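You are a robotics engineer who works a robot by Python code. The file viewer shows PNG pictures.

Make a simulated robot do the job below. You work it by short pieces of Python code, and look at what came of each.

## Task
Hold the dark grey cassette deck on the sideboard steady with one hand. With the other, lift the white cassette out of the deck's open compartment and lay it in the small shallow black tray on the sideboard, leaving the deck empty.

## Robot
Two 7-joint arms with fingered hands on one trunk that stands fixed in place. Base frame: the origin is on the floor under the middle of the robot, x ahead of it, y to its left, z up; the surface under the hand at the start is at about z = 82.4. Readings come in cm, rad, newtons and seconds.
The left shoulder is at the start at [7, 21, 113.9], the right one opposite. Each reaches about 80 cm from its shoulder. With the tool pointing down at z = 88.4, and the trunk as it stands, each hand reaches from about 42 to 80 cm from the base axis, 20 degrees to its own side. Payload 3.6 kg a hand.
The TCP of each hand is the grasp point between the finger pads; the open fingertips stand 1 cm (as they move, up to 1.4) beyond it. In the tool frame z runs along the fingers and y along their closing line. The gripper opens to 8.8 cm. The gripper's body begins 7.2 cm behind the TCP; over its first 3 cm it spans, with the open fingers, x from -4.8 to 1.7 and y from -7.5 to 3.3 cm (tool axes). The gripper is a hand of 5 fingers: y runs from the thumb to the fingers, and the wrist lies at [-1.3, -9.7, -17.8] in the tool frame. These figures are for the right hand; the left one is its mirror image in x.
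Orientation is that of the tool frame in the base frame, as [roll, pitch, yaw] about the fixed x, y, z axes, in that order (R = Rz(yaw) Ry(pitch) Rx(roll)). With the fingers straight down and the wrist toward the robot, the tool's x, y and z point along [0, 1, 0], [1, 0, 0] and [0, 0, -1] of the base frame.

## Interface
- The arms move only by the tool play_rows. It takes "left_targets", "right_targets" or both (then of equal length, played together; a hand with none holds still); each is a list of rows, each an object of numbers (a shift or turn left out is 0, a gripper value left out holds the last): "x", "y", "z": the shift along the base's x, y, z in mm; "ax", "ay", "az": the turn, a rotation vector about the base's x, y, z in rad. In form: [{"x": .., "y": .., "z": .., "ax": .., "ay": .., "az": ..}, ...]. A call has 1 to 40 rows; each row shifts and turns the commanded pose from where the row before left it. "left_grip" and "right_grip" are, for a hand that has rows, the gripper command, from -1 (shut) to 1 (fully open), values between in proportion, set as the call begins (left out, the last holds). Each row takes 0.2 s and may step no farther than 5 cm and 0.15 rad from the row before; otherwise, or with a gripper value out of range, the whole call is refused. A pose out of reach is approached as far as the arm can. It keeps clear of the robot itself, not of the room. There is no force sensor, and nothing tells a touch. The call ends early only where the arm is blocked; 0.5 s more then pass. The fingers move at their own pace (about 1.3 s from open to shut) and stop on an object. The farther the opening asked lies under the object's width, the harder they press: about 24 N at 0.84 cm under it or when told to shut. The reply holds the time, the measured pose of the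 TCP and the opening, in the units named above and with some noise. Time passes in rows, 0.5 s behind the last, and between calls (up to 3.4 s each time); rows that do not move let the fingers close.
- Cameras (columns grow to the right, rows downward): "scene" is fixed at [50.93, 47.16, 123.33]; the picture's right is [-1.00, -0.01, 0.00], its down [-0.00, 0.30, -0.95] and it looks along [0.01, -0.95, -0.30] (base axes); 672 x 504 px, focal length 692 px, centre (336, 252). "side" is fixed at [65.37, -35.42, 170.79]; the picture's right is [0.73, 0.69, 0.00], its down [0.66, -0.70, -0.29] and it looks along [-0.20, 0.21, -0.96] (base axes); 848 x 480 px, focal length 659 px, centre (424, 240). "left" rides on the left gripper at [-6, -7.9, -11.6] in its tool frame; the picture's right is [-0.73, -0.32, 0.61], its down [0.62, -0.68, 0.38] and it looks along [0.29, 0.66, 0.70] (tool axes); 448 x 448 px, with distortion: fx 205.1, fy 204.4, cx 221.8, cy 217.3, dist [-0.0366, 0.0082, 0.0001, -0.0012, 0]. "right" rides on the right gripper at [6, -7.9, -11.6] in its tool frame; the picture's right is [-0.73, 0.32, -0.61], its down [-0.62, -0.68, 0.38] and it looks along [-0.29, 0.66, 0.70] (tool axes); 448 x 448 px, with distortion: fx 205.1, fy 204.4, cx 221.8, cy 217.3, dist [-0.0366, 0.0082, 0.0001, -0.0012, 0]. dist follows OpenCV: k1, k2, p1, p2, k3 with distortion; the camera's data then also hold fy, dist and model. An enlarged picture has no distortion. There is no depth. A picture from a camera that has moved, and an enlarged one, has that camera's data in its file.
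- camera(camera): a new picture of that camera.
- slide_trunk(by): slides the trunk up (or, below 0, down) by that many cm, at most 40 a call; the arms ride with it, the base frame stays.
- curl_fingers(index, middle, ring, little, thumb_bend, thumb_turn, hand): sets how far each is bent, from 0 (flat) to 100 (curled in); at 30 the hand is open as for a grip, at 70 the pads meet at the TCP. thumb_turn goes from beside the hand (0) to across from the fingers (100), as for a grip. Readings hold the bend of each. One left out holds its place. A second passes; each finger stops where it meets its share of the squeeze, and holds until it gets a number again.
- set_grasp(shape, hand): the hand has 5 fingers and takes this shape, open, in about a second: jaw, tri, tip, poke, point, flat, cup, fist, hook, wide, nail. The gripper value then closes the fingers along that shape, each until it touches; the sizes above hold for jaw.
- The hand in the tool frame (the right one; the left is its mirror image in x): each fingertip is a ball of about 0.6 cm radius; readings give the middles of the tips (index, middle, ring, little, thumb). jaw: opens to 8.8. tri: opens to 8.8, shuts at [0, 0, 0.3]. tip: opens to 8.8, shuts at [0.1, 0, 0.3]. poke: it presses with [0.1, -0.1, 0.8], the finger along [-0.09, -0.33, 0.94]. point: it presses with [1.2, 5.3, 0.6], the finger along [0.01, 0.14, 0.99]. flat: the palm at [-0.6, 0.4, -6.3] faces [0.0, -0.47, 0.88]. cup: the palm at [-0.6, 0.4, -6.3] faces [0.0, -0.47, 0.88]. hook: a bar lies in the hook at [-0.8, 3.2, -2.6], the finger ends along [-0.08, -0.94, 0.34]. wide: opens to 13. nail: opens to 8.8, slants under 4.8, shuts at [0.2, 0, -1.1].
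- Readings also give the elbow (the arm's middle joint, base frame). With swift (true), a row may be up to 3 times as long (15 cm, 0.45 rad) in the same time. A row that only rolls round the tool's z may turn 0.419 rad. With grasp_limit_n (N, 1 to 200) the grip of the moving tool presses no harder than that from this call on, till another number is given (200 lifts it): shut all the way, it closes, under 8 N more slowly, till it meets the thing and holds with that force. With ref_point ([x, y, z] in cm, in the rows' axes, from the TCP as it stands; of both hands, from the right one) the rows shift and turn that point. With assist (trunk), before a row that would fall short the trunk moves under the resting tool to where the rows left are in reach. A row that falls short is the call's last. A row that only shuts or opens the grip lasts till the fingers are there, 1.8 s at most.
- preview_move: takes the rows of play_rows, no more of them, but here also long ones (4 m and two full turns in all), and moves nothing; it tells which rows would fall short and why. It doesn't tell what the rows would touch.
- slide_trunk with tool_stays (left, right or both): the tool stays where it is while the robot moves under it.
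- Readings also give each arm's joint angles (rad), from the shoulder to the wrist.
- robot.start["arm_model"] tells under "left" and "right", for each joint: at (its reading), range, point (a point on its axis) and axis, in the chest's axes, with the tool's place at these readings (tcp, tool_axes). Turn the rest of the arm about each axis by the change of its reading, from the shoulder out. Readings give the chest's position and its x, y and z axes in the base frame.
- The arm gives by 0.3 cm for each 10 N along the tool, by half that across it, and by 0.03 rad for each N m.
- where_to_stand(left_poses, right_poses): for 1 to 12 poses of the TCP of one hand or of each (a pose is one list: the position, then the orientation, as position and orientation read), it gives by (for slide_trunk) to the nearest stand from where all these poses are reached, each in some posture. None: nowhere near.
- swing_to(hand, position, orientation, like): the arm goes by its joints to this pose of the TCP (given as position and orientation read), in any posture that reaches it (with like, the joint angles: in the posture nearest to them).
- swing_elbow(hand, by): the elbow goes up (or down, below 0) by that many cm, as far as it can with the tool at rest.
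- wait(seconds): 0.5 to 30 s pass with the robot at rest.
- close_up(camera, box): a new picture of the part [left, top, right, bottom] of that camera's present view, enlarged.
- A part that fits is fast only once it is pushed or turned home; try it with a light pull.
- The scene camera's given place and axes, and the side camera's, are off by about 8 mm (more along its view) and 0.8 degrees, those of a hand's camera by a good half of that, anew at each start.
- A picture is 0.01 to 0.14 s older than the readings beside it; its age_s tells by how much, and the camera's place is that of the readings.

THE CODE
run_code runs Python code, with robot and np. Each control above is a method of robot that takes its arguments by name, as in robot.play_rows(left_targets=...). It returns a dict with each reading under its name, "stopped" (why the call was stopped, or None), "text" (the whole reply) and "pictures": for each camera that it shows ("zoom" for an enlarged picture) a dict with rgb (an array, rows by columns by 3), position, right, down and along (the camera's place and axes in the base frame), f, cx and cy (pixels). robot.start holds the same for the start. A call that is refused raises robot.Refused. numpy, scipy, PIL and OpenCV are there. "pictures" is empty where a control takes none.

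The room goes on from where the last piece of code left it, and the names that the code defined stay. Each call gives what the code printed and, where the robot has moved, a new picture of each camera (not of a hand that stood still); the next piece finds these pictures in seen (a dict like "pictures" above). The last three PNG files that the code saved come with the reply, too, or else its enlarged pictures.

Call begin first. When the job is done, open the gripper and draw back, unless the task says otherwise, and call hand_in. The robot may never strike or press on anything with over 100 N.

Request:
begin()

```text
The code runs in /workdir/runs/start0.
time: 0.0
left_position: [51.42, 1.56, 110.23]
left_orientation: [3.137, -0.003, 1.574]
left_grip_width: 8.79
left_shape: jaw
left_bend: [30.0, 30.0, 30.0, 30.0, 30.0, 97.0]
left_fingertips: [[-0.44, 4.97, 0.23], [0.88, 4.94, 0.34], [2.28, 4.99, -0.05], [3.64, 4.74, -1.65], [-0.02, -5.03, 0.1]]
left_joint angles: [2.117, 0.435, -1.702, 1.899, -1.738, 1.436, -1.658]
left_elbow: [32.05, 31.24, 128.69]
right_position: [41.66, -41.53, 110.78]
right_orientation: [-3.137, -0.02, 1.551]
right_grip_width: 8.78
right_shape: jaw
right_bend: [30.0, 30.0, 30.0, 30.0, 30.0, 97.0]
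right_fingertips: [[0.52, 4.92, 0.25], [-0.88, 4.99, 0.23], [-2.33, 5.0, -0.01], [-3.51, 4.83, -1.58], [-0.03, -4.96, 0.05]]
right_joint angles: [0.829, 1.913, -0.466, 2.101, 1.737, -1.155, 0.414]
right_elbow: [2.27, -50.59, 121.67]
trunk travel left (down, up): [-67.5, 26.5]
chest position: [2.42, -0.23, 114.21]
chest axes: [[0.9998, -0.0004, -0.0203], [0.0004, 1.0, 0.0013], [0.0203, -0.0013, 0.9998]]
at 0 s; pictures: scene, right, left, side
```

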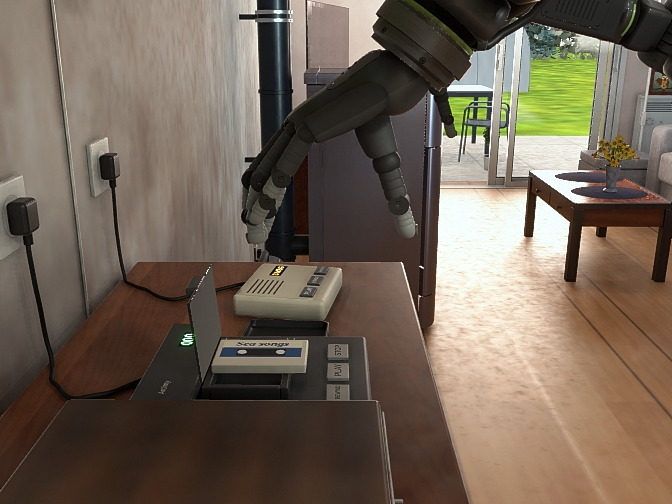

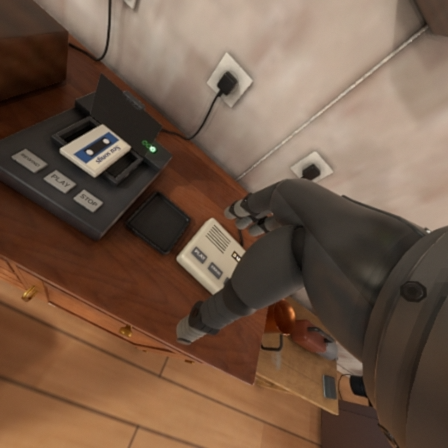

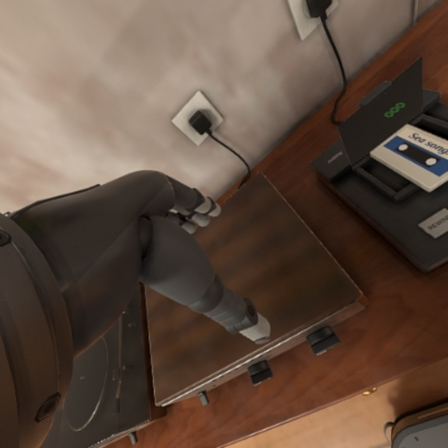

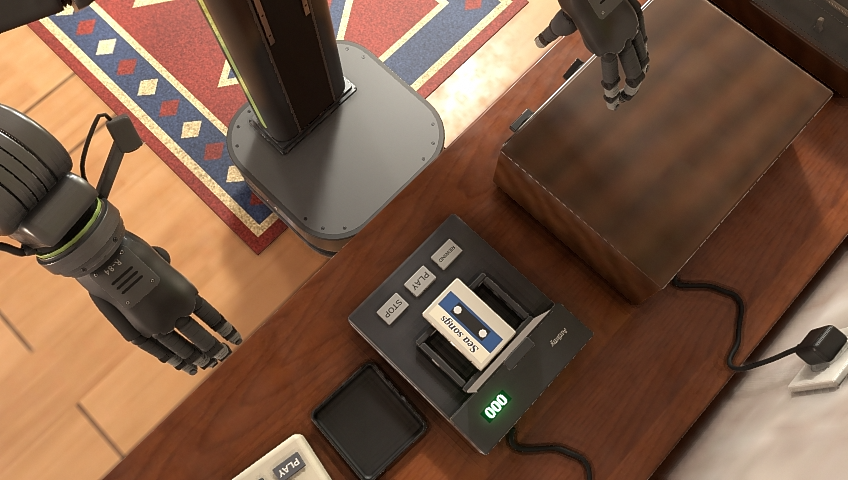

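```python
import numpy as np, cv2
from PIL import Image
print(robot.start.keys())
for k,v in robot.start['pictures'].items():
    print(k,{a:(b if a!='rgb' else b.shape) for a,b in v.items()})
print(robot.start['arm_model'])
r=robot.close_up(camera='side',box=[330,200,610,470]); Z1=r['pictures']['zoom']; Image.fromarray(Z1['rgb']).save('a.png')
print({a:(b if a!='rgb' else b.shape) for a,b in Z1.items()})
r=robot.close_up(camera='scene',box=[120,250,390,420]); Z2=r['pictures']['zoom']; Image.fromarray(Z2['rgb']).save('b.png')
print({a:(b if a!='rgb' else b.shape) for a,b in Z2.items()})
r=robot.close_up(camera='right',box=[0,70,210,270]); Z3=r['pictures']['zoom']; Image.fromarray(Z3['rgb']).save('c.png')
print({a:(b if a!='rgb' else b.shape) for a,b in Z3.items()})
```

```text
dict_keys(['stopped', 'text', 'time', 'left_position', 'left_orientation', 'left_grip_width', 'left_shape', 'left_bend', 'left_fingertips', 'left_joint angles', 'left_elbow', 'right_position', 'right_orientation', 'right_grip_width', 'right_shape', 'right_bend', 'right_fingertips', 'right_joint angles', 'right_elbow', 'trunk travel left (down, up)', 'chest position', 'chest axes', 'pictures', 'arm_model'])
scene {'position': array([ 50.93,  47.16, 123.33]), 'right': array([-1.    , -0.0091,  0.    ]), 'down': array([-0.0028,  0.3048, -0.9524]), 'along': array([ 0.0087, -0.9524, -0.3048]), 'f': 692.4, 'cx': 336.0, 'cy': 252.0, 'age_s': 0.097, 'rgb': (504, 672, 3)}
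right {'position': array([ 33.97, -35.69, 122.51]), 'right': array([ 0.3105, -0.7456,  0.5896]), 'down': array([-0.6944, -0.6015, -0.395 ]), 'along': array([ 0.6492, -0.2869, -0.7045]), 'f': 205.1, 'cx': 221.8, 'cy': 217.3, 'fy': 204.4, 'dist': array([-0.0366,  0.0082,  0.0001, -0.0012,  0.    ]), 'model': 'radial', 'age_s': 0.02, 'rgb': (448, 448, 3)}
left {'position': array([ 43.45,  -4.64, 121.81]), 'right': array([-0.3193, -0.7242, -0.6112]), 'down': array([-0.6809,  0.6239, -0.3834]), 'along': array([ 0.6591,  0.2937, -0.6924]), 'f': 205.1, 'cx': 221.8, 'cy': 217.3, 'fy': 204.4, 'dist': array([-0.0366,  0.0082,  0.0001, -0.0012,  0.    ]), 'model': 'radial', 'age_s': 0.044, 'rgb': (448, 448, 3)}
side {'position': array([ 65.37, -35.42, 170.79]), 'right': array([0.7281, 0.6855, 0.    ]), 'down': array([ 0.6563, -0.6971, -0.2888]), 'along': array([-0.198 ,  0.2103, -0.9574]), 'f': 659.4, 'cx': 424.0, 'cy': 240.0, 'age_s': 0.085, 'rgb': (480, 848, 3)}
{'left': {'at': [2.11621, 0.43494, -1.70239, 1.89822, -1.738, 1.43693, -1.65876], 'range': [[-1.15192, 2.96706], [-0.40143, 2.56563], [-2.56563, 2.56563], [0.03491, 2.51327], [-2.86234, 2.86234], [-1.41372, 1.41372], [-3.00197, 3.00197]], 'point': [[4.69, 14.38, -0.14], [4.69, 21.18, -0.15], [11.73, 25.06, 4.32], [29.4, 31.51, 15.09], [33.35, 22.63, 16.08], [36.4, 3.09, 15.14], [39.9, 3.1, 10.89]], 'axis': [[0.0, -1.0, 0.0013], [-0.5361, 0.0011, 0.8441], [-0.7655, -0.422, -0.4856], [0.4848, 0.1179, -0.8666], [-0.1543, 0.9869, 0.0479], [0.7682, 0.0894, 0.6339], [-0.6364, -0.0017, 0.7714]], 'slides': [False, False, False, False, False, False, False], 'tcp': [46.87, 1.86, -2.2], 'tool_axes': [[-0.0023, 1.0, 0.0003], [0.999, 0.0022, 0.044], [0.044, 0.0004, -0.999]]}, 'right': {'at': [0.82833, 1.91218, -0.46688, 2.1012, 1.73643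, -1.15593, 0.41417], 'range': [[-1.15192, 2.96706], [-0.40143, 2.56563], [-2.56563, 2.56563], [0.03491, 2.51327], [-2.86234, 2.86234], [-1.41372, 1.41372], [-3.00197, 3.00197]], 'point': [[4.69, -14.09, -0.1], [4.69, -20.88, -0.09], [2.37, -29.55, 1.96], [-0.38, -50.21, 7.87], [8.82, -49.57, 11.09], [26.85, -42.7, 15.52], [30.33, -42.68, 11.26]], 'axis': [[0.0, -1.0, 0.0013], [-0.6609, -0.001, -0.7504], [-0.2513, -0.942, 0.2225], [-0.334, 0.3002, 0.8935], [0.9108, 0.347, 0.2239], [0.2946, -0.9259, 0.2366], [0.6319, 0.003, -0.7751]], 'slides': [False, False, False, False, False, False, False], 'tcp': [37.24, -41.3, -1.85], 'tool_axes': [[0.0188, 0.9996, 0.0192], [0.9991, -0.0196, 0.038], [0.0383, 0.0184, -0.9991]]}}
{'position': array([ 65.37, -35.42, 170.79]), 'right': array([0.7281, 0.6855, 0.    ]), 'down': array([ 0.6563, -0.6971, -0.2888]), 'along': array([-0.198 ,  0.2103, -0.9574]), 'f': 1172.3, 'cx': 342.2, 'cy': 71.1, 'age_s': 0.085, 'rgb': (480, 848, 3)}
{'position': array([ 50.93,  47.16, 123.33]), 'right': array([-1.    , -0.0091,  0.    ]), 'down': array([-0.0028,  0.3048, -0.9524]), 'along': array([ 0.0087, -0.9524, -0.3048]), 'f': 1723.2, 'cx': 537.6, 'cy': 45.4, 'age_s': 0.097, 'rgb': (504, 672, 3)}
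{'position': array([ 33.97, -35.69, 122.51]), 'right': array([ 0.3105, -0.7456,  0.5896]), 'down': array([-0.6944, -0.6015, -0.395 ]), 'along': array([ 0.6492, -0.2869, -0.7045]), 'f': 421.4, 'cx': 472.1, 'cy': 325.5, 'age_s': 0.02, 'rgb': (448, 448, 3)}
at 0 s; pictures: a.png, b.png, c.png
```

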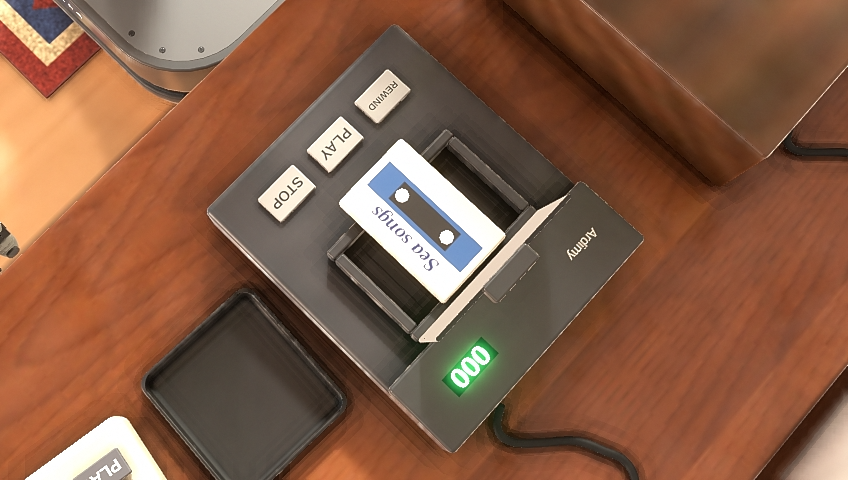

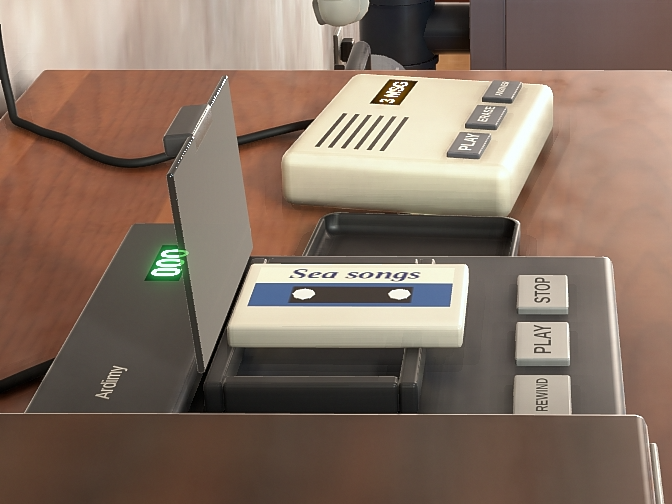

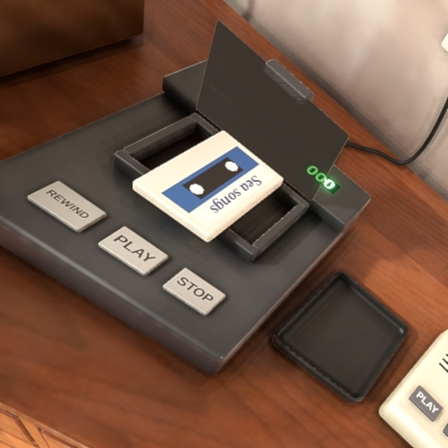

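```python
r=robot.close_up(camera='side',box=[400,260,560,400]); Z4=r['pictures']['zoom']; Image.fromarray(Z4['rgb']).save('a.png')
r=robot.close_up(camera='scene',box=[180,310,320,410]); Z5=r['pictures']['zoom']; Image.fromarray(Z5['rgb']).save('b.png')
r=robot.close_up(camera='left',box=[300,50,448,240]); Z6=r['pictures']['zoom']; Image.fromarray(Z6['rgb']).save('c.png')
def ray(P,u,v):
    if 'dist' in P and P.get('dist') is not None:
        K=np.array([[P['f'],0,P['cx']],[0,P.get('fy',P['f']),P['cy']],[0,0,1]])
        x,y=cv2.undistortPoints(np.array([[[u,v]]],float),K,np.array(P['dist']))[0,0]
    else:
        x=(u-P['cx'])/P['f']; y=(v-P['cy'])/P.get('fy',P['f'])
    d=np.array(P['along'])+x*np.array(P['right'])+y*np.array(P['down'])
    return np.array(P['position'],float),d/np.linalg.norm(d)
def atz(P,u,v,z):
    o,d=ray(P,u,v); return o+d*(z-o[2])/d[2]
def tri(*obs):
    A=np.zeros((3,3));b=np.zeros(3);L=[]
    for P,u,v in obs:
        o,d=ray(P,u,v);M=np.eye(3)-np.outer(d,d);A+=M;b+=M@o;L.append((o,M))
    p=np.linalg.solve(A,b)
    return np.round(p,2),[round(float(np.linalg.norm(M@(p-o))),2) for o,M in L]
def proj(P,p):
    q=np.array(p,float)-P['position'];x=q@P['right'];y=q@P['down'];z=q@P['along']
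    x/=z;y/=z
    if 'dist' in P and P.get('dist') is not None:
        k1,k2,p1,p2,k3=P['dist'];r2=x*x+y*y;s=1+k1*r2+k2*r2*r2
        x,y=x*s+2*p1*x*y+p2*(r2+2*x*x),y*s+p1*(r2+2*y*y)+2*p2*x*y
    return np.array([P['cx']+P['f']*x,P['cy']+P.get('fy',P['f'])*y])
print('cass near-left (robot side,+y)',tri((Z1,401,139),(Z2,464,327),(Z3,133,183)))
print('cass near-right',tri((Z1,339,204),(Z2,468,265),(Z3,207,238)))
print('cass far-right',tri((Z1,444,302),(Z2,253,265),(Z3,284,179)))
print('cass far-left',tri((Z1,505,234),(Z2,228,327),(Z3,223,131)))
print('hub near',tri((Z1,402,195),(Z2,399,294),(Z3,197,190)))
print('hub far',tri((Z1,446,237),(Z2,303,294),(Z3,231,167)))
print('STOP',tri((Z1,287,193),(Z2,543,292),(Z3,194,289)))
print('PLAY',tri((Z1,335,144),(Z2,543,341),(Z3,133,248)))
```

```text
cass near-left (robot side,+y) (array([ 54.68, -18.8 ,  89.28]), [0.59, 0.34, 0.58])
cass near-right (array([ 54.68, -25.1 ,  89.2 ]), [0.48, 0.38, 0.6])
cass far-right (array([ 64.68, -25.13,  89.22]), [0.44, 0.3, 0.48])
cass far-left (array([ 64.66, -18.77,  89.25]), [0.47, 0.35, 0.55])
hub near (array([ 57.59, -21.72,  89.4 ]), [0.5, 0.34, 0.57])
hub far (array([ 61.82, -21.73,  89.36]), [0.44, 0.37, 0.56])
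STOP (array([ 51.24, -26.82,  87.15]), [0.41, 0.27, 0.46])
PLAY (array([ 51.25, -21.82,  87.16]), [0.44, 0.27, 0.47])
at 0 s; pictures: a.png, b.png, c.png
```

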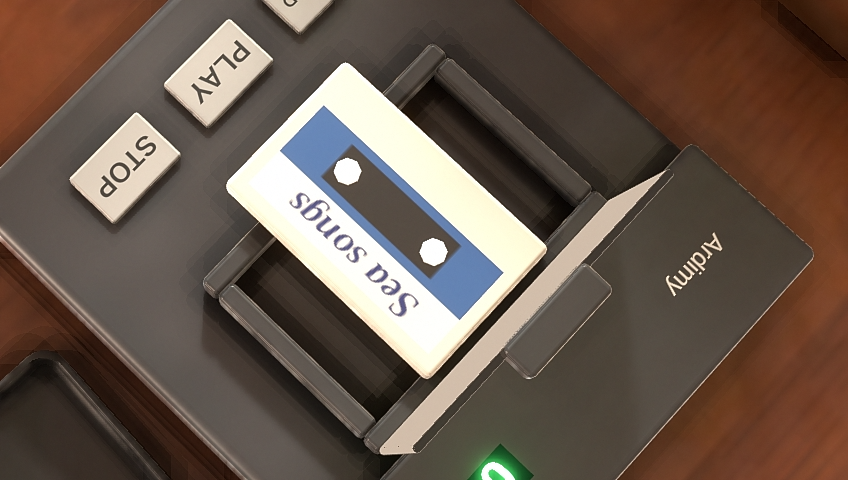

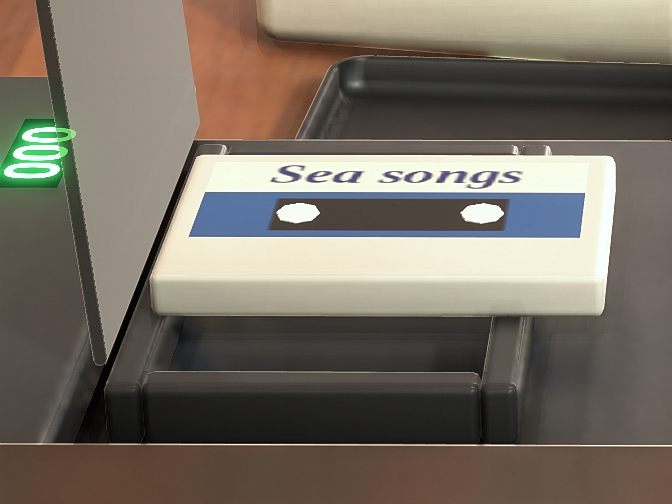

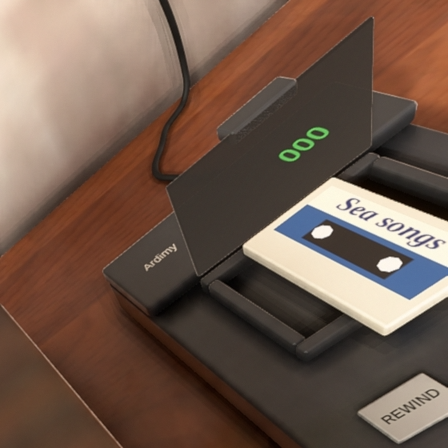

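```python
S=robot.start['pictures']
print('deck near-right top',tri((Z1,208,211),(Z2,613,257),(Z3,219,357)))
print('deck far-right top',tri((Z1,454,451),(Z2,134,224),(Z3,370,198)))
print('deck far-left top',tri((Z1,644,238),(Z6,104,270)))
print('step right top',tri((Z1,389,389),(Z3,341,229)))
print('step left top',tri((Z1,580,181),(Z3,164,78)))
for n,(u,v) in dict(nl=(396,24),nr=(208,211)).items(): print(n,atz(Z1,u,v,86.7))
print('lid top left',tri((Z1,567,197),(Z2,170,176),(Z3,219,21),(Z6,166,184)))
print('lid top right',tri((Z1,436,341),(Z2,226,76),(Z3,350,136),(Z6,373,16)))
print('lid bottom left',tri((Z2,200,371),(Z3,196,109),(Z6,199,276)))
print('rim near-left',tri((Z1,447,130),(Z3,116,152),(Z6,303,349)))
print('rim near-right',tri((Z1,328,255),(Z3,252,256)))
print('tray far-right',tri((Z2,327,213),(Z3,414,328)))
print('tray near-right',tri((Z1,141,385),(Z2,519,218),(Z3,359,399)))
print('tray near-left',tri((Z1,248,287),(Z3,272,338)))
print('tray far-left',tri((Z1,350,405),(Z3,336,270)))
for z in (83.5,84):
  for u,v in [(372,362),(310,417),(366,485),(430,428)]: print(z,atz(S['side'],u,v,z))
print('amp near-right top',tri((S['side'],499,149),(S['scene'],377,401),(S['left'],361,294)))
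print('amp far-right top',tri((S['side'],660,290),(S['scene'],67,401),(S['left'],262,173)))
r=robot.close_up(camera='side',box=[270,340,470,480]); Z7=r['pictures']['zoom']; Image.fromarray(Z7['rgb']).save('a.png')
r=robot.close_up(camera='right',box=[110,170,230,290]); Z8=r['pictures']['zoom']; Image.fromarray(Z8['rgb']).save('b.png')
r=robot.close_up(camera='scene',box=[220,290,350,360]); Z9=r['pictures']['zoom']; Image.fromarray(Z9['rgb']).save('c.png')
```

```text
deck near-right top (array([ 47.85, -31.63,  86.78]), [0.46, 0.22, 0.44])
deck far-right top (array([ 71.73, -31.86,  88.19]), [0.43, 0.41, 0.58])
deck far-left top (array([ 71.96, -11.94,  87.6 ]), [0.55, 0.55])
step right top (array([ 66.12, -31.7 ,  86.47]), [0.24, 0.24])
step left top (array([ 66.41, -11.52,  87.16]), [0.23, 0.23])
nl [ 48.39244115 -11.43523024  86.7       ]
nr [ 48.15732408 -31.2966317   86.7       ]
lid top left (array([ 65.96, -15.98,  97.33]), [0.49, 0.33, 0.37, 0.29])
lid top right (array([ 65.88, -28.26,  97.25]), [0.46, 0.43, 0.27, 0.44])
lid bottom left (array([ 64.97, -16.06,  88.58]), [0.58, 0.25, 0.34])
rim near-left (array([ 56.56, -15.73,  87.76]), [0.58, 0.2, 0.41])
rim near-right (array([ 56.69, -27.86,  86.69]), [0.21, 0.21])
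tray far-right (array([ 63.91, -45.01,  83.51]), [0.11, 0.11])
tray near-right (array([ 52.77, -43.54,  83.78]), [0.3, 0.17, 0.32])
tray near-left (array([ 53.48, -33.38,  82.1 ]), [0.31, 0.31])
tray far-left (array([ 64.84, -34.06,  81.88]), [0.03, 0.03])
83.5 [ 53.7992516  -33.06540224  83.5       ]
83.5 [ 52.91152406 -43.46073142  83.5       ]
83.5 [ 63.87831342 -44.35665172  83.5       ]
83.5 [ 65.01246447 -33.92655261  83.5       ]
84 [ 53.86552923 -33.07888946  84.        ]
84 [ 52.98288662 -43.41467384  84.        ]
84 [ 63.88685785 -44.30546229  84.        ]
84 [ 65.01451244 -33.93510712  84.        ]
amp near-right top (array([47.84, -3.66, 94.11]), [0.49, 0.16, 0.61])
amp far-right top (array([73.79, -3.91, 93.3 ]), [0.57, 0.51, 0.87])
at 0 s; pictures: a.png, b.png, c.png
```

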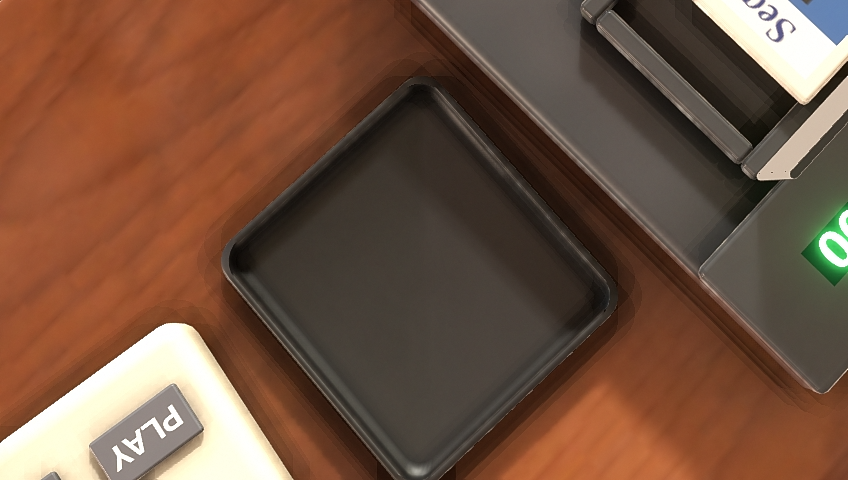

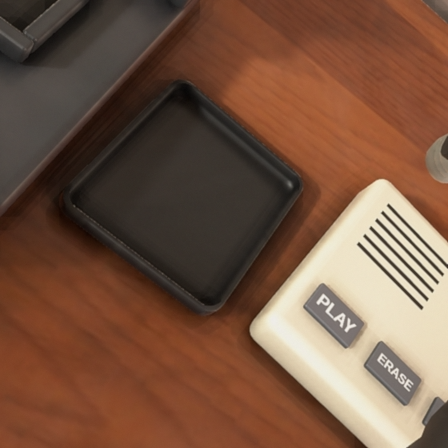

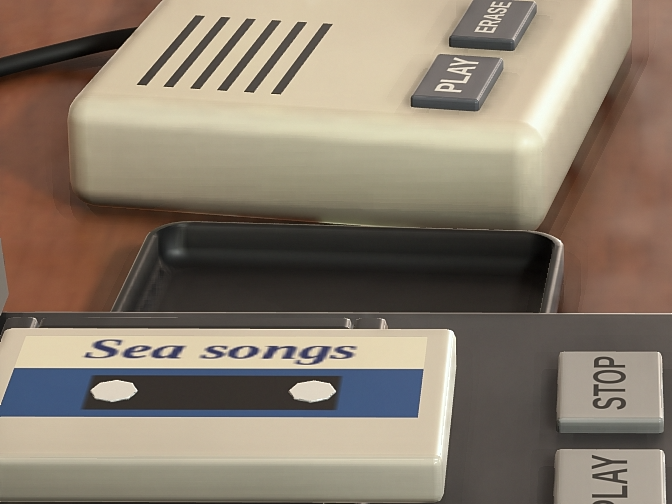

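```python
from scipy.spatial.transform import Rotation as Rot
last=robot.start
def pose(h,r=None):
    r=r or last
    return np.array(r[h+'_position'],float),Rot.from_euler('xyz',r[h+'_orientation']).as_matrix()
def Rdown(a_deg):
    a=np.radians(a_deg);y=np.array([np.cos(a),np.sin(a),0]);z=np.array([0,0,-1.]);return np.c_[np.cross(y,z),y,z]
def eul(R): return [float(v) for v in Rot.from_matrix(R).as_euler('xyz')]
cmd={h:pose(h) for h in('left','right')}
def mkrows(p0,R0,p1,R1,step=2.5,astep=0.1,n=None):
    d=np.array(p1,float)-p0;w=Rot.from_matrix(R1@R0.T).as_rotvec()
    n=n or max(1,int(np.ceil(np.linalg.norm(d)/step)),int(np.ceil(np.linalg.norm(w)/astep)))
    return [dict(x=float(d[0]*10/n),y=float(d[1]*10/n),z=float(d[2]*10/n),ax=float(w[0]/n),ay=float(w[1]/n),az=float(w[2]/n)) for _ in range(n)]
def prev(h,wps):
    p,R=cmd[h];rows=[]
    for p1,R1 in wps:
        rows+=mkrows(p,R,p1,R1,step=4.5,astep=0.14);p,R=np.array(p1,float),R1
    return robot.preview_move(**{h+'_targets':rows})['text']
print(prev('right',[((59.3,-21.9,104),Rdown(90)),((59.3,-21.9,88.9),Rdown(90)),((59.3,-21.9,95),Rdown(90)),((58.5,-38.7,95),Rdown(85)),((58.5,-38.7,83.6),Rdown(85))]))
for a in (0,-20,-45):
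    print(a,prev('left',[((53.5,-13.3,100),Rdown(a)),((53.5,-13.3,87.4),Rdown(a))]))
print(robot.where_to_stand(left_poses=[[53.5,-13.3,87.4]+eul(Rdown(-20))],right_poses=[[59.3,-21.9,88.9]+eul(Rdown(90)),[58.5,-38.7,83.6]+eul(Rdown(85))])['text'])
```

```text
right hand would fall short: row 22 (row 22: joint 5, 6 at its end (1 is at the shoulder); short by 2.1 cm and 0.017 rad; the last pose is in reach with the trunk moved by -5.0 cm; with assist the robot looks for a place from which the rows are in reach)
right fingertips at the last pose, as now bent (base frame): [[58.4, -33.7, 83.4], [59.8, -33.7, 83.3], [61.2, -33.8, 83.6], [62.5, -34.2, 85.2], [58.0, -43.6, 83.4]]
0 every row is in reach
left fingertips at the last pose, as now bent (base frame): [[58.2, -13.6, 87.1], [58.3, -12.2, 87.0], [58.3, -10.8, 87.3], [58.1, -9.5, 88.9], [48.3, -13.1, 87.1]]
-20 every row is in reach
left fingertips at the last pose, as now bent (base frame): [[57.7, -15.2, 87.0], [58.3, -13.9, 87.0], [58.8, -12.6, 87.3], [59.0, -11.3, 88.9], [48.6, -11.4, 87.1]]
-45 every row is in reach
left fingertips at the last pose, as now bent (base frame): [[56.4, -16.9, 87.0], [57.5, -16.0, 86.9], [58.4, -15.0, 87.2], [59.2, -14.0, 88.8], [49.8, -9.6, 87.1]]
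by: None
at 0 s; pictures: scene, side
```

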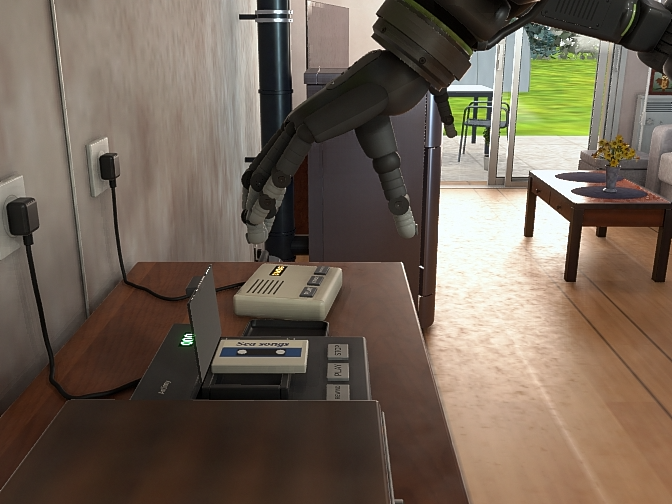

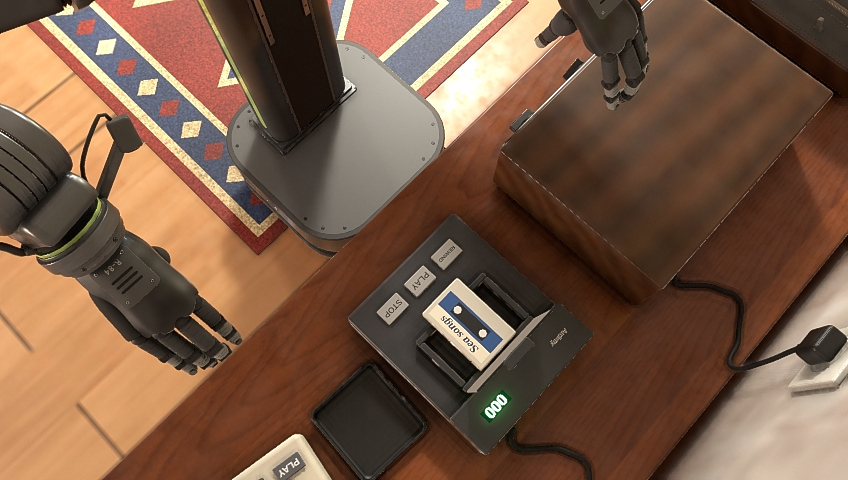

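```python
from scipy.optimize import least_squares
AM=robot.start['arm_model']
C0=np.array(robot.start['chest position']);CA=np.array(robot.start['chest axes']).T
def fk(h,q,dz=0,full=False):
    m=AM[h];R=np.eye(3);t=np.zeros(3);pts=[]
    for i in range(7):
        a=np.array(m['axis'][i]);a/=np.linalg.norm(a);p=np.array(m['point'][i])
        pts.append(R@p+t)
        Ri=Rot.from_rotvec(a*(q[i]-m['at'][i])).as_matrix()
        t=R@(p-Ri@p)+t;R=R@Ri
    p=CA@(R@np.array(m['tcp'])+t)+C0+[0,0,dz];Rt=CA@R@np.array(m['tool_axes']).T
    if full: return p,Rt,[CA@x+C0+[0,0,dz] for x in pts]
    return p,Rt
for h in('left','right'):
    p,R=fk(h,robot.start[h+'_joint angles']);print(p,eul(R))
def ik(h,p,R,dz,q0):
    rg=np.array(AM[h]['range']);mid=rg.mean(1);half=(rg[:,1]-rg[:,0])/2
    def f(q):
        pp,RR=fk(h,q,dz)
        return np.r_[(pp-p),30*Rot.from_matrix(RR@R.T).as_rotvec(),0.3*((q-mid)/half)**5]
    s=least_squares(f,np.clip(q0,rg[:,0]+1e-3,rg[:,1]-1e-3),bounds=(rg[:,0],rg[:,1]))
    return s.x,np.linalg.norm(s.fun[:6]),np.min(np.minimum(s.x-rg[:,0],rg[:,1]-s.x))
def Rt(a,t,l=0):
    R=Rdown(a);return R@Rot.from_euler('y',-t,degrees=True).as_matrix()@Rot.from_euler('x',l,degrees=True).as_matrix()
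print(np.round(Rt(90,15),2))
np.set_printoptions(precision=2,suppress=True,linewidth=150)
for dz in (0,-5,-10,-15):
  for t in (0,10,20):
    q=np.array(robot.start['right_joint angles']);out=[]
    for p,a in [((59.3,-21.9,100),90),((59.3,-21.9,88.9),90),((58.5,-38.7,95),85),((58.5,-38.7,83.6),85)]:
        q,e,mg=ik('right',np.array(p),Rt(a,t),dz,q);out.append((round(e,2),round(mg,2)))
    print(dz,t,[(float(a),float(b)) for a,b in out],q,fk('right',q,dz,True)[2][3])
for dz in (0,-5,-10):
  for a in (0,-20,-45):
    q,e,mg=ik('left',np.array([53.5,-13.3,87.4]),Rdown(a),dz,np.array(robot.start['left_joint angles']))
    print('L',dz,a,round(e,2),round(mg,2),q,fk('left',q,dz,True)[2][3])
```

```text
[ 49.21651995   1.58151887 111.09795249] [3.1169321617437205, -0.0004745362755045335, 1.5718401637287767]
[ 39.60705848 -41.54672176 111.62568498] [3.121709333622009, -0.020106795964361268, 1.551075705411247]
[[-0.97  0.    0.26]
 [ 0.    1.   -0.  ]
 [-0.26  0.   -0.97]]
0 0 [(0.01, 0.1), (0.01, 0.2), (0.58, 0.0), (0.27, 0.0)] [ 1.46  0.66 -2.11  0.45  2.74 -1.41 -1.93] [ 32.45 -38.05 109.57]
0 10 [(0.0, 0.25), (0.0, 0.35), (0.01, 0.11), (0.01, 0.19)] [ 1.33  0.89 -1.59  0.82  2.3  -1.22 -1.83] [ 27.93 -43.19 108.73]
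0 20 [(0.0, 0.37), (0.0, 0.47), (0.0, 0.26), (0.0, 0.34)] [ 1.13  1.01 -1.29  1.06  2.12 -1.07 -1.83] [ 24.23 -45.7  106.82]
-5 0 [(0.02, 0.03), (0.01, 0.16), (1.44, 0.0), (0.16, 0.0)] [ 1.61  0.72 -2.2   0.59  2.75 -1.41 -1.85] [ 31.67 -39.69 108.36]
-5 10 [(0.01, 0.19), (0.0, 0.31), (0.02, 0.06), (0.01, 0.17)] [ 1.48  0.94 -1.71  0.91  2.34 -1.24 -1.76] [ 27.33 -44.25 106.81]
-5 20 [(0.0, 0.32), (0.0, 0.43), (0.0, 0.21), (0.0, 0.32)] [ 1.31  1.07 -1.43  1.13  2.17 -1.1  -1.76] [ 23.83 -46.66 104.89]
-10 0 [(0.23, 0.0), (0.01, 0.11), (2.63, 0.0), (0.41, 0.0)] [ 1.8   0.74 -2.4   0.7   2.86 -1.41 -1.82] [ 30.99 -40.26 107.41]
-10 10 [(0.01, 0.12), (0.0, 0.26), (0.04, 0.0), (0.01, 0.13)] [ 1.65  0.96 -1.83  0.95  2.39 -1.29 -1.71] [ 26.96 -44.65 104.81]
-10 20 [(0.0, 0.25), (0.0, 0.38), (0.01, 0.14), (0.0, 0.28)] [ 1.51  1.1  -1.58  1.17  2.22 -1.14 -1.7 ] [ 23.59 -47.11 102.88]
-15 0 [(1.99, 0.0), (0.02, 0.05), (4.14, 0.0), (1.16, 0.0)] [ 1.96  0.76 -2.47  0.8   2.86 -1.41 -1.76] [ 29.7  -40.93 105.77]
-15 10 [(0.02, 0.03), (0.0, 0.2), (0.89, 0.0), (0.01, 0.07)] [ 1.81  0.95 -1.95  0.96  2.45 -1.34 -1.67] [ 26.8  -44.51 102.71]
-15 20 [(0.01, 0.18), (0.0, 0.33), (0.01, 0.07), (0.0, 0.22)] [ 1.71  1.1  -1.73  1.18  2.28 -1.19 -1.66] [ 23.51 -47.13 100.78]
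L 0 0 0.0 0.26 [ 1.71 -0.14 -2.03  1.36 -2.03  1.14 -1.41] [ 36.98  13.93 116.83]
L 0 -20 0.0 0.39 [ 1.63 -0.01 -1.93  1.44 -2.14  1.   -1.76] [ 37.78  17.97 114.69]
L 0 -45 0.0 0.49 [ 1.58  0.09 -1.87  1.42 -1.98  0.76 -2.35] [ 37.92  20.85 113.37]
L -5 0 0.0 0.26 [ 1.85 -0.14 -2.03  1.4  -1.89  1.13 -1.44] [ 36.32  14.09 116.04]
L -5 -20 0.0 0.4 [ 1.76  0.   -1.92  1.48 -2.01  1.01 -1.79] [ 37.44  18.21 113.71]
L -5 -45 0.0 0.5 [ 1.68  0.1  -1.84  1.46 -1.87  0.81 -2.38] [ 37.81  21.29 111.65]
L -10 0 0.0 0.27 [ 1.98 -0.14 -2.02  1.41 -1.75  1.13 -1.5 ] [ 35.15  14.2  114.85]
L -10 -20 0.0 0.4 [ 1.88  0.   -1.91  1.48 -1.87  1.01 -1.84] [ 36.61  18.32 112.52]
L -10 -45 0.0 0.51 [ 1.78  0.11 -1.8   1.47 -1.75  0.86 -2.43] [ 37.38  21.52 109.75]
at 0 s; pictures: none, as the robot has not moved
```

```python
def show(r):
    for h in('left','right'):
        print(h,r[h+'_position'],r[h+'_orientation'],'w',r[h+'_grip_width'],'bend',r[h+'_bend'],'q',r[h+'_joint angles'])
    print('stopped',r['stopped'],'t',r['time'],'chest',r['chest position'])
def tips(h,r=None):
    r=r or last;p,R=pose(h,r);return p+np.array(r[h+'_fingertips'])@R.T
def move(h,p1,R1=None,step=2.5,astep=0.1,n=None,hold=1,quiet=False,**kw):
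    global last
    p0,R0=cmd[h];R1=R0 if R1 is None else R1
    rows=mkrows(p0,R0,p1,R1,step,astep,n)+[dict(x=0,y=0,z=0)]*hold
    r=robot.play_rows(**{h+'_targets':rows},**kw);last=r
    cmd[h]=(np.array(p1,float),R1)
    if r['stopped'] or 'short' in r['text']:
        print('!!',r['text']);cmd[h]=pose(h,r)
    p,R=pose(h,r)
    if not quiet: print(h,'at',p,'err',p-cmd[h][0],'rot err',np.round(Rot.from_matrix(R@cmd[h][1].T).as_rotvec(),3).tolist(),'w',r[h+'_grip_width'])
    return r
txt=prev('right',[((57,-38.7,99),Rt(88,10)),((59.3,-21.9,102),Rt(90,10)),((59.3,-21.9,88.9),Rt(90,10)),((59.3,-21.9,93),Rt(90,10)),((58.5,-38.7,93),Rt(85,10)),((58.5,-38.7,83.6),Rt(85,10))])
print(txt)
if 'every row is in reach' in txt:
    r=move('right',(57,-38.7,99),Rt(88,10));show(r)
```

```text
every row is in reach
right fingertips at the last pose, as now bent (base frame): [[58.4, -33.7, 83.4], [59.8, -33.7, 83.5], [61.1, -33.8, 84.1], [62.1, -34.1, 85.9], [58.0, -43.6, 83.5]]
right at [ 57.09 -38.63  98.99] err [ 0.09  0.07 -0.01] rot err [0.01, 0.004, 0.005] w 8.78
left [51.39, 1.78, 110.13] [3.137, -0.004, 1.574] w 8.79 bend [30.0, 30.0, 30.0, 30.0, 30.0, 97.0] q [2.122, 0.438, -1.705, 1.902, -1.735, 1.436, -1.66]
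right [57.09, -38.63, 98.99] [3.132, 0.17, 3.11] w 8.78 bend [30.0, 30.0, 30.0, 30.0, 30.0, 97.0] q [1.796, 1.098, -1.796, 1.162, 2.323, -1.381, -1.606]
stopped None t 4.8 chest [2.29, -0.22, 114.11]
at 5 s; pictures: scene, right, side
```

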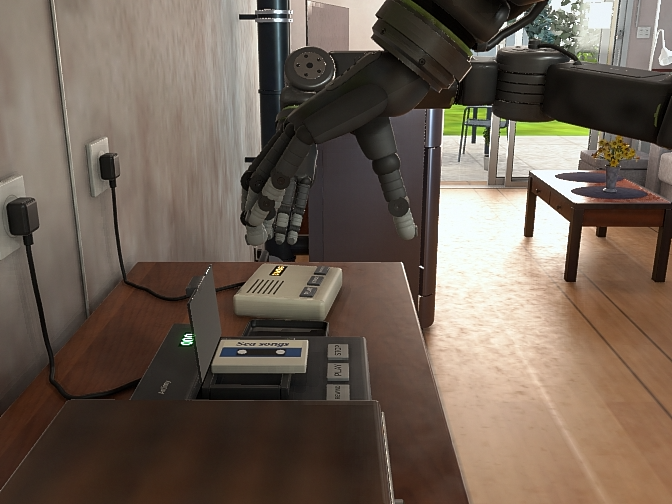

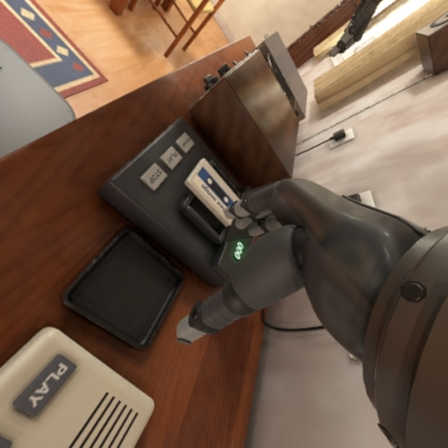

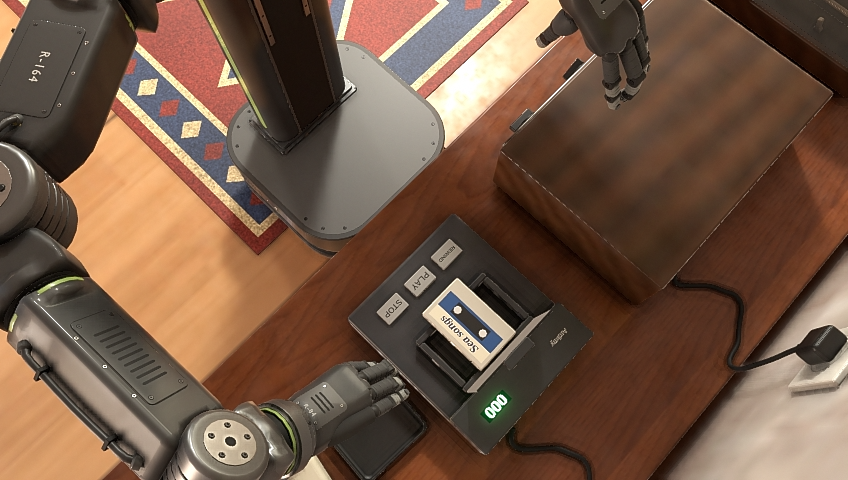

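```python
def zoom(cam,box,fn=None,pts=None):
    Z=robot.close_up(camera=cam,box=[int(b) for b in box])['pictures']['zoom']
    if fn:
        im=Z['rgb'].copy()
        if pts is not None:
            for p in pts:
                u,v=proj(Z,p);cv2.drawMarker(im,(int(round(u)),int(round(v))),(255,0,0),cv2.MARKER_CROSS,7,1)
        Image.fromarray(im).save(fn)
    return Z
H1=seen['right']
T1=zoom('right',[55,220,195,360],'a.png')
T2=zoom('scene',[230,170,430,270],'b.png',np.r_[tips('right'),tips('left')])
T3=zoom('side',[510,10,670,120],'c.png',tips('left'))
print(tips('right'),tips('left'))
```

```text
[[ 56.77 -33.7   98.7 ]
 [ 58.15 -33.67  98.96]
 [ 59.53 -33.71  99.44]
 [ 60.42 -33.92 101.19]
 [ 56.98 -43.59  98.9 ]] [[ 56.36   1.36 109.92]
 [ 56.33   2.68 109.82]
 [ 56.37   4.08 110.21]
 [ 56.11   5.43 111.82]
 [ 46.36   1.74 110.01]]
at 5 s; pictures: a.png, b.png, c.png
```

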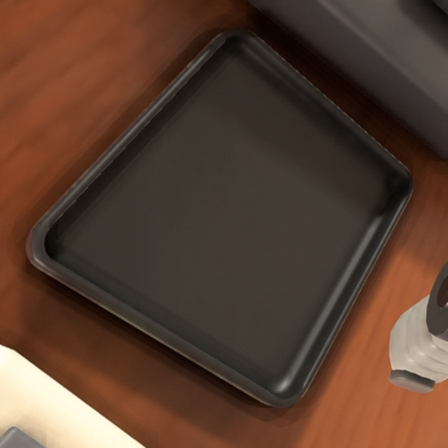

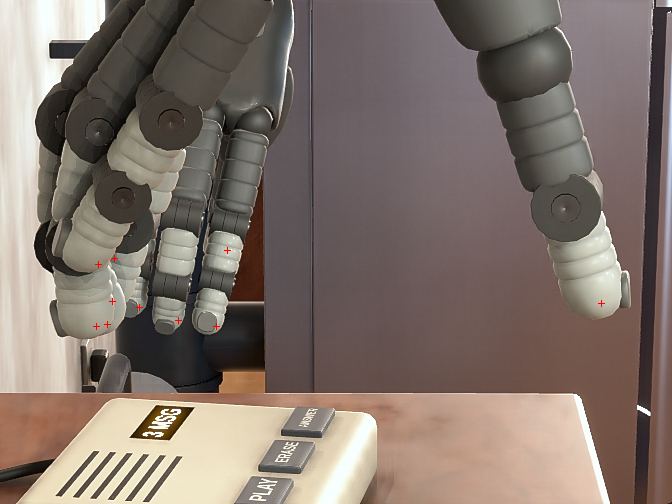

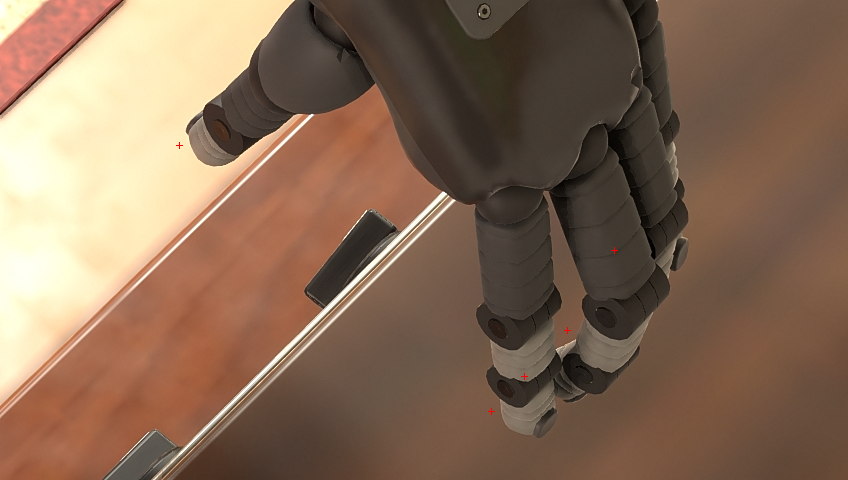

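```python
tipsR1=tips('right');tipsL1=tips('left');pose1=pose('right')
T4=zoom('right',[95,110,265,280],'a.png')
r=move('right',(57.5,-23,98),Rt(90,10));show(r)
pose2=pose('right');tipsR2=tips('right')
U1=zoom('right',[50,150,250,350],'b.png')
U2=zoom('scene',[190,220,350,400],'c.png',tips('right'))
print(tipsR2)
```

```text
right at [ 57.55 -23.11  97.97] err [ 0.05 -0.11 -0.03] rot err [0.007, 0.001, 0.001] w 8.78
left [51.38, 1.77, 110.14] [3.137, -0.004, 1.574] w 8.79 bend [30.0, 30.0, 30.0, 30.0, 30.0, 97.0] q [2.117, 0.436, -1.709, 1.908, -1.742, 1.435, -1.653]
right [57.55, -23.11, 97.97] [3.134, 0.174, 3.141] w 8.78 bend [30.0, 30.0, 30.0, 30.0, 30.0, 97.0] q [1.784, 0.963, -1.803, 1.496, 2.232, -1.082, -1.272]
stopped None t 6.9 chest [2.51, -0.14, 114.32]
[[ 57.08 -18.19  97.67]
 [ 58.45 -18.12  97.93]
 [ 59.84 -18.11  98.42]
 [ 60.73 -18.29 100.17]
 [ 57.59 -28.07  97.89]]
at 7 s; pictures: scene, right, side, a.png, b.png, c.png
```

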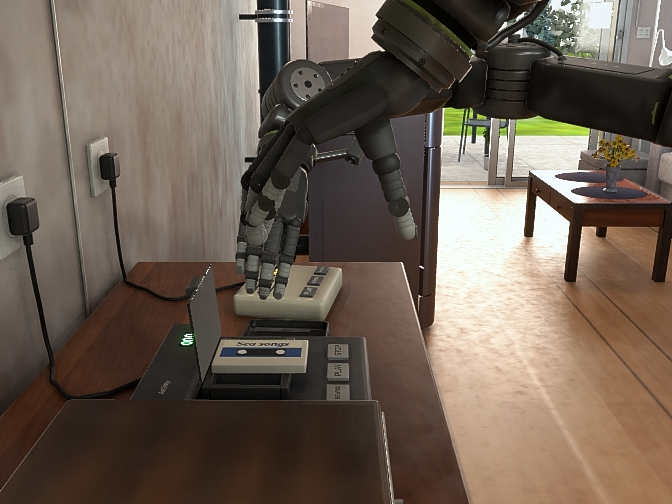

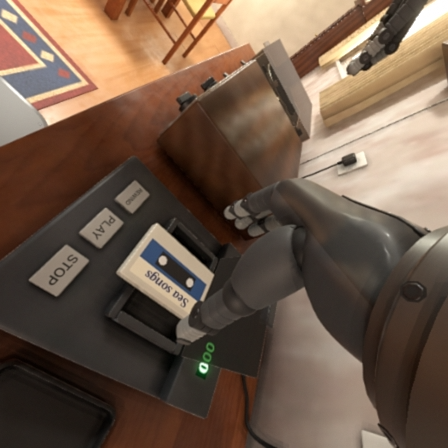

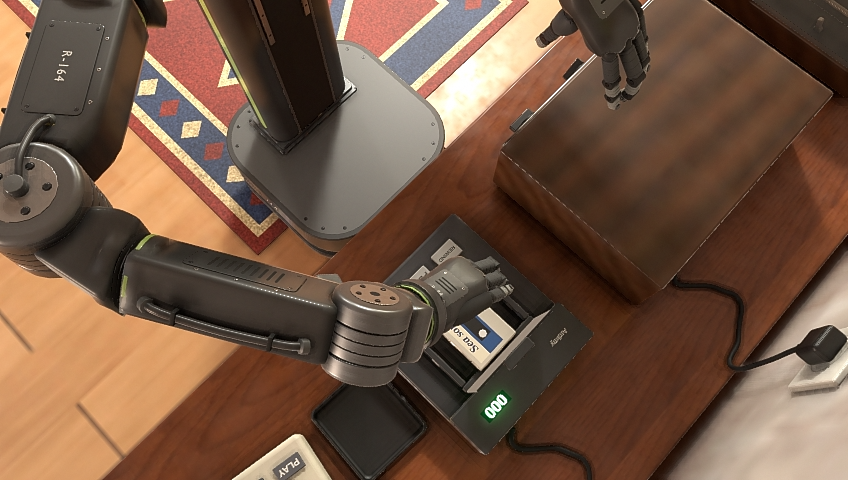

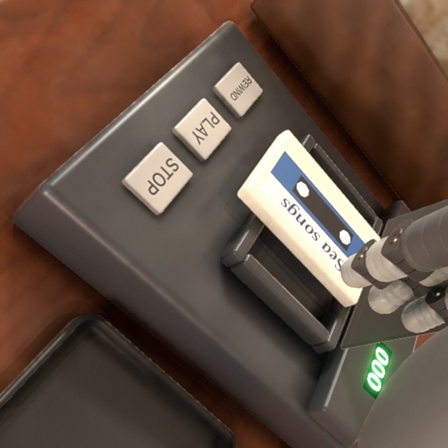

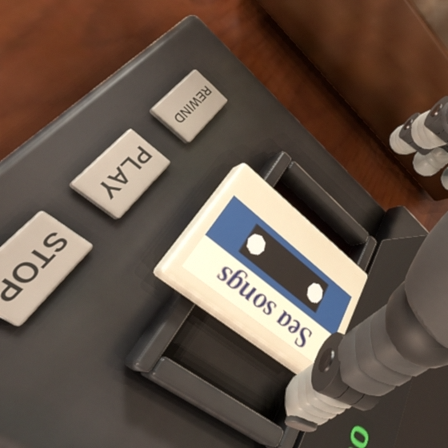

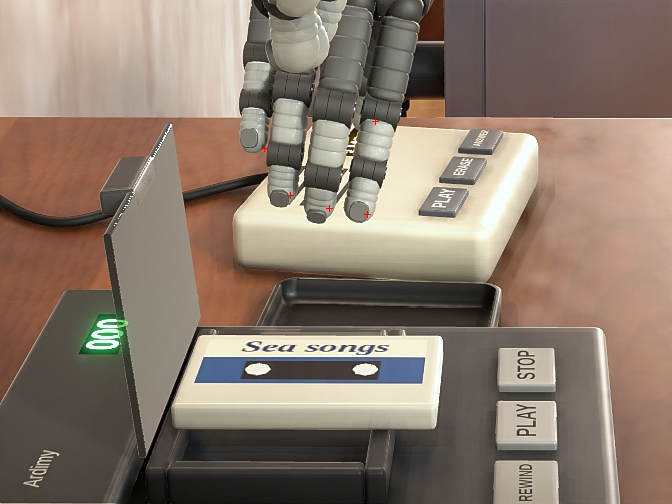

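```python
views={'Z1':(Z1,'side'),'Z2':(Z2,'scene'),'Z3':(Z3,'right'),'Z4':(Z4,'side'),'Z5':(Z5,'scene'),'Z6':(Z6,'left'),'Z7':(Z7,'side'),'Z8':(Z8,'right'),'Z9':(Z9,'scene'),'T1':(T1,'right'),'T2':(T2,'scene'),'T3':(T3,'side'),'T4':(T4,'right'),'U1':(U1,'right'),'U2':(U2,'scene')}
obs={
'hubN':dict(Z3=(197,190),Z4=(347,171),Z5=(482,213),Z6=(390,264),T4=(303,189),U1=(256,245),U2=(366,369)),
'hubF':dict(Z3=(231,167),Z4=(433,251),Z5=(297,213),Z6=(322,232),T4=(345,237),U1=(314,293),U2=(258,369)),
'STOP':dict(Z1=(287,193),Z2=(543,292),Z3=(194,289),T4=(158,177),U2=(526,366)),
'PLAY':dict(Z1=(335,144),Z2=(543,341),Z3=(133,248),T4=(202,128),U1=(120,172),U2=(526,421)),
'REW':dict(Z1=(382,95),Z3=(67,204),T4=(238,88),U1=(189,104)),
'lidL':dict(Z1=(567,197),Z2=(170,176),Z3=(219,21),Z6=(166,184)),
'lidR':dict(Z1=(436,341),Z2=(226,76),Z3=(350,136),Z6=(373,16)),
'blueNL':dict(Z4=(325,106),Z5=(581,238),U1=(234,196)),
'blueNR':dict(Z4=(280,151),Z5=(584,193),U1=(205,234)),
'blueFL':dict(Z4=(503,272),Z5=(189,237),U1=(351,296)),
}
known=[('T2',(588,292),tipsL1[4]),('T2',(210,315),tipsR1[0]),('T2',(169,317),tipsR1[1]),('U2',(361,205),tipsR2[0]),('U2',(320,206),tipsR2[1]),('U2',(283,193),tipsR2[2]),('T3',(527,412),tipsL1[0]),('T3',(210,143),tipsL1[4]),('U1',(405,139),tipsR2[0]),('U1',(305,410),tipsR2[4])]
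cams=['scene','side','right','left']
def corr(P,c,x):
    i=cams.index(c);d=x[6*i:6*i+3];w=x[6*i+3:6*i+6]
    A=np.c_[P['right'],P['down'],P['along']];Q=dict(P);Q['position']=P['position']+A@d
    A2=A@Rot.from_rotvec(w).as_matrix();Q['right'],Q['down'],Q['along']=A2.T;return Q
names=list(obs)
def res(x):
    V={k:corr(P,c,x) for k,(P,c) in views.items()};o=[]
    for j,n in enumerate(names):
        p=x[24+3*j:27+3*j]
        for k,uv in obs[n].items():
            dist=np.linalg.norm(p-V[k]['position']);o+=list((proj(V[k],p)-uv)*dist/V[k]['f']/(0.1 if views[k][1] in('right','left') else 0.06))
    for k,uv,p in known:
        dist=np.linalg.norm(p-V[k]['position']);o+=list((proj(V[k],p)-uv)*dist/V[k]['f']/0.15)
    for i,c in enumerate(cams):
        s=1 if i<2 else .55
        o+=list(x[6*i:6*i+3]/(np.array([.5,.5,.8])*s))+list(x[6*i+3:6*i+6]/(0.009*s))
    return np.array(o)
x0=np.r_[np.zeros(24),np.concatenate([tri(*[(views[k][0],*uv) for k,uv in obs[n].items()])[0] for n in names])]
s=least_squares(res,x0);X=s.x
print('rms',np.sqrt(np.mean(s.fun**2)),np.abs(s.fun).max());print(np.round(X[:24].reshape(4,6),3).tolist())
for j,n in enumerate(names):print(n,X[24+3*j:27+3*j])
V={k:corr(P,c,X) for k,(P,c) in views.items()}
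def T(**kw): return tri(*[(V[k],*uv) for k,uv in kw.items()])
print('cNL',T(Z4=(345,61),Z5=(605,280),U1=(246,163)))
print('cNR',T(Z4=(225,187),Z5=(614,157),U1=(158,272)))
print('cFL',T(Z4=(548,250),Z5=(151,279),U1=(368,277)))
print('cFR',T(Z4=(428,380),Z5=(195,156),Z3=(284,179)))
print('deckNL',T(Z1=(396,23),T4=(228,20),U1=(191,13)))
print('deckNR',T(Z1=(207,211),Z2=(613,257),Z3=(219,357)))
print('rimNL',T(Z4=(433,44),U1=(285,151),Z3=(116,152)))
print('trayNL',T(Z7=(421,77),Z8=(66,199),T1=(238,28)))
print('trayNR',T(Z7=(221,259),Z8=(214,310),T1=(28,250),Z9=(559,232)))
print('trayFR',T(Z8=(303,183),T1=(287,405),Z9=(165,224)))
print('trayFL',T(Z7=(618,298),Z8=(180,80),T1=(413,178)))
```

```text
rms 0.6100156813907932 2.291837541775343
[[0.2, -0.035, 0.081, -0.004, 0.001, 0.002], [-0.039, -0.176, 0.327, -0.003, -0.008, -0.008], [0.237, -0.186, 0.069, 0.006, -0.004, -0.002], [-0.127, -0.093, 0.149, 0.002, -0.001, -0.006]]
hubN [ 57.4  -21.79  89.48]
hubF [ 61.61 -21.75  89.47]
STOP [ 51.12 -26.94  87.08]
PLAY [ 51.08 -21.96  87.11]
REW [ 51.05 -16.95  87.13]
lidL [ 65.77 -15.97  97.49]
lidR [ 65.78 -28.19  97.39]
blueNL [ 55.14 -20.55  89.47]
blueNR [ 55.14 -22.87  89.46]
blueFL [ 63.91 -20.53  89.46]
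cNL (array([ 54.56, -18.76,  89.39]), [0.04, 0.11, 0.12])
cNR (array([ 54.57, -25.17,  89.29]), [0.04, 0.02, 0.03])
cFL (array([ 64.52, -18.8 ,  89.33]), [0.06, 0.05, 0.04])
cFR (array([ 64.55, -25.18,  89.28]), [0.03, 0.02, 0.04])
deckNL (array([ 47.65, -11.83,  86.29]), [0.1, 0.03, 0.08])
deckNR (array([ 47.74, -31.76,  86.68]), [0.08, 0.12, 0.11])
rimNL (array([ 56.33, -15.88,  88.45]), [0.04, 0.08, 0.1])
trayNL (array([ 53.32, -33.83,  83.87]), [0.03, 0.08, 0.11])
trayNR (array([ 52.72, -43.64,  83.65]), [0.1, 0.12, 0.11, 0.13])
trayFR (array([ 63.58, -44.25,  83.55]), [0.02, 0.02, 0.04])
trayFL (array([ 64.19, -34.34,  83.66]), [0.15, 0.1, 0.12])
at 7 s; pictures: none, as the robot has not moved
```

```python
def rectify(P,x0,x1,y0,y1,z,s=40,gain=1.0,grid=True):
    # picture: up = +x, left = +y
    xs=x1-np.arange(int((x1-x0)*s))/s;ys=y1-np.arange(int((y1-y0)*s))/s
    Xg,Yg=np.meshgrid(xs,ys,indexing='ij');q=np.stack([Xg,Yg,np.full_like(Xg,z)],-1)-P['position']
    zz=q@P['along'];u=P['cx']+P['f']*(q@P['right'])/zz;v=P['cy']+P.get('fy',P['f'])*(q@P['down'])/zz
    im=cv2.remap(P['rgb'],u.astype('f4'),v.astype('f4'),cv2.INTER_CUBIC)
    im=np.clip(im.astype(float)*gain,0,255).astype('u1')
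    if grid:
        for x in range(int(np.ceil(x0)),int(x1)+1):
            r_=int((x1-x)*s);cv2.line(im,(0,r_),(8,r_),(0,255,0),1);cv2.putText(im,str(x),(10,r_+4),0,.35,(0,255,0),1)
        for y in range(int(np.ceil(y0)),int(np.floor(y1))+1):
            c_=int((y1-y)*s);cv2.line(im,(c_,0),(c_,8),(0,255,0),1);cv2.putText(im,str(y),(c_-12,20),0,.35,(0,255,0),1)
    return im
Image.fromarray(rectify(V['Z7'],51,66,-47,-31,83.7,gain=2)).save('a.png')
Image.fromarray(rectify(V['T1'],51,66,-47,-31,83.7,gain=2)).save('b.png')
Image.fromarray(rectify(V['Z8'],51,66,-47,-31,83.7,gain=2)).save('c.png')
```

```text
at 7 s; pictures: a.png, b.png, c.png
```

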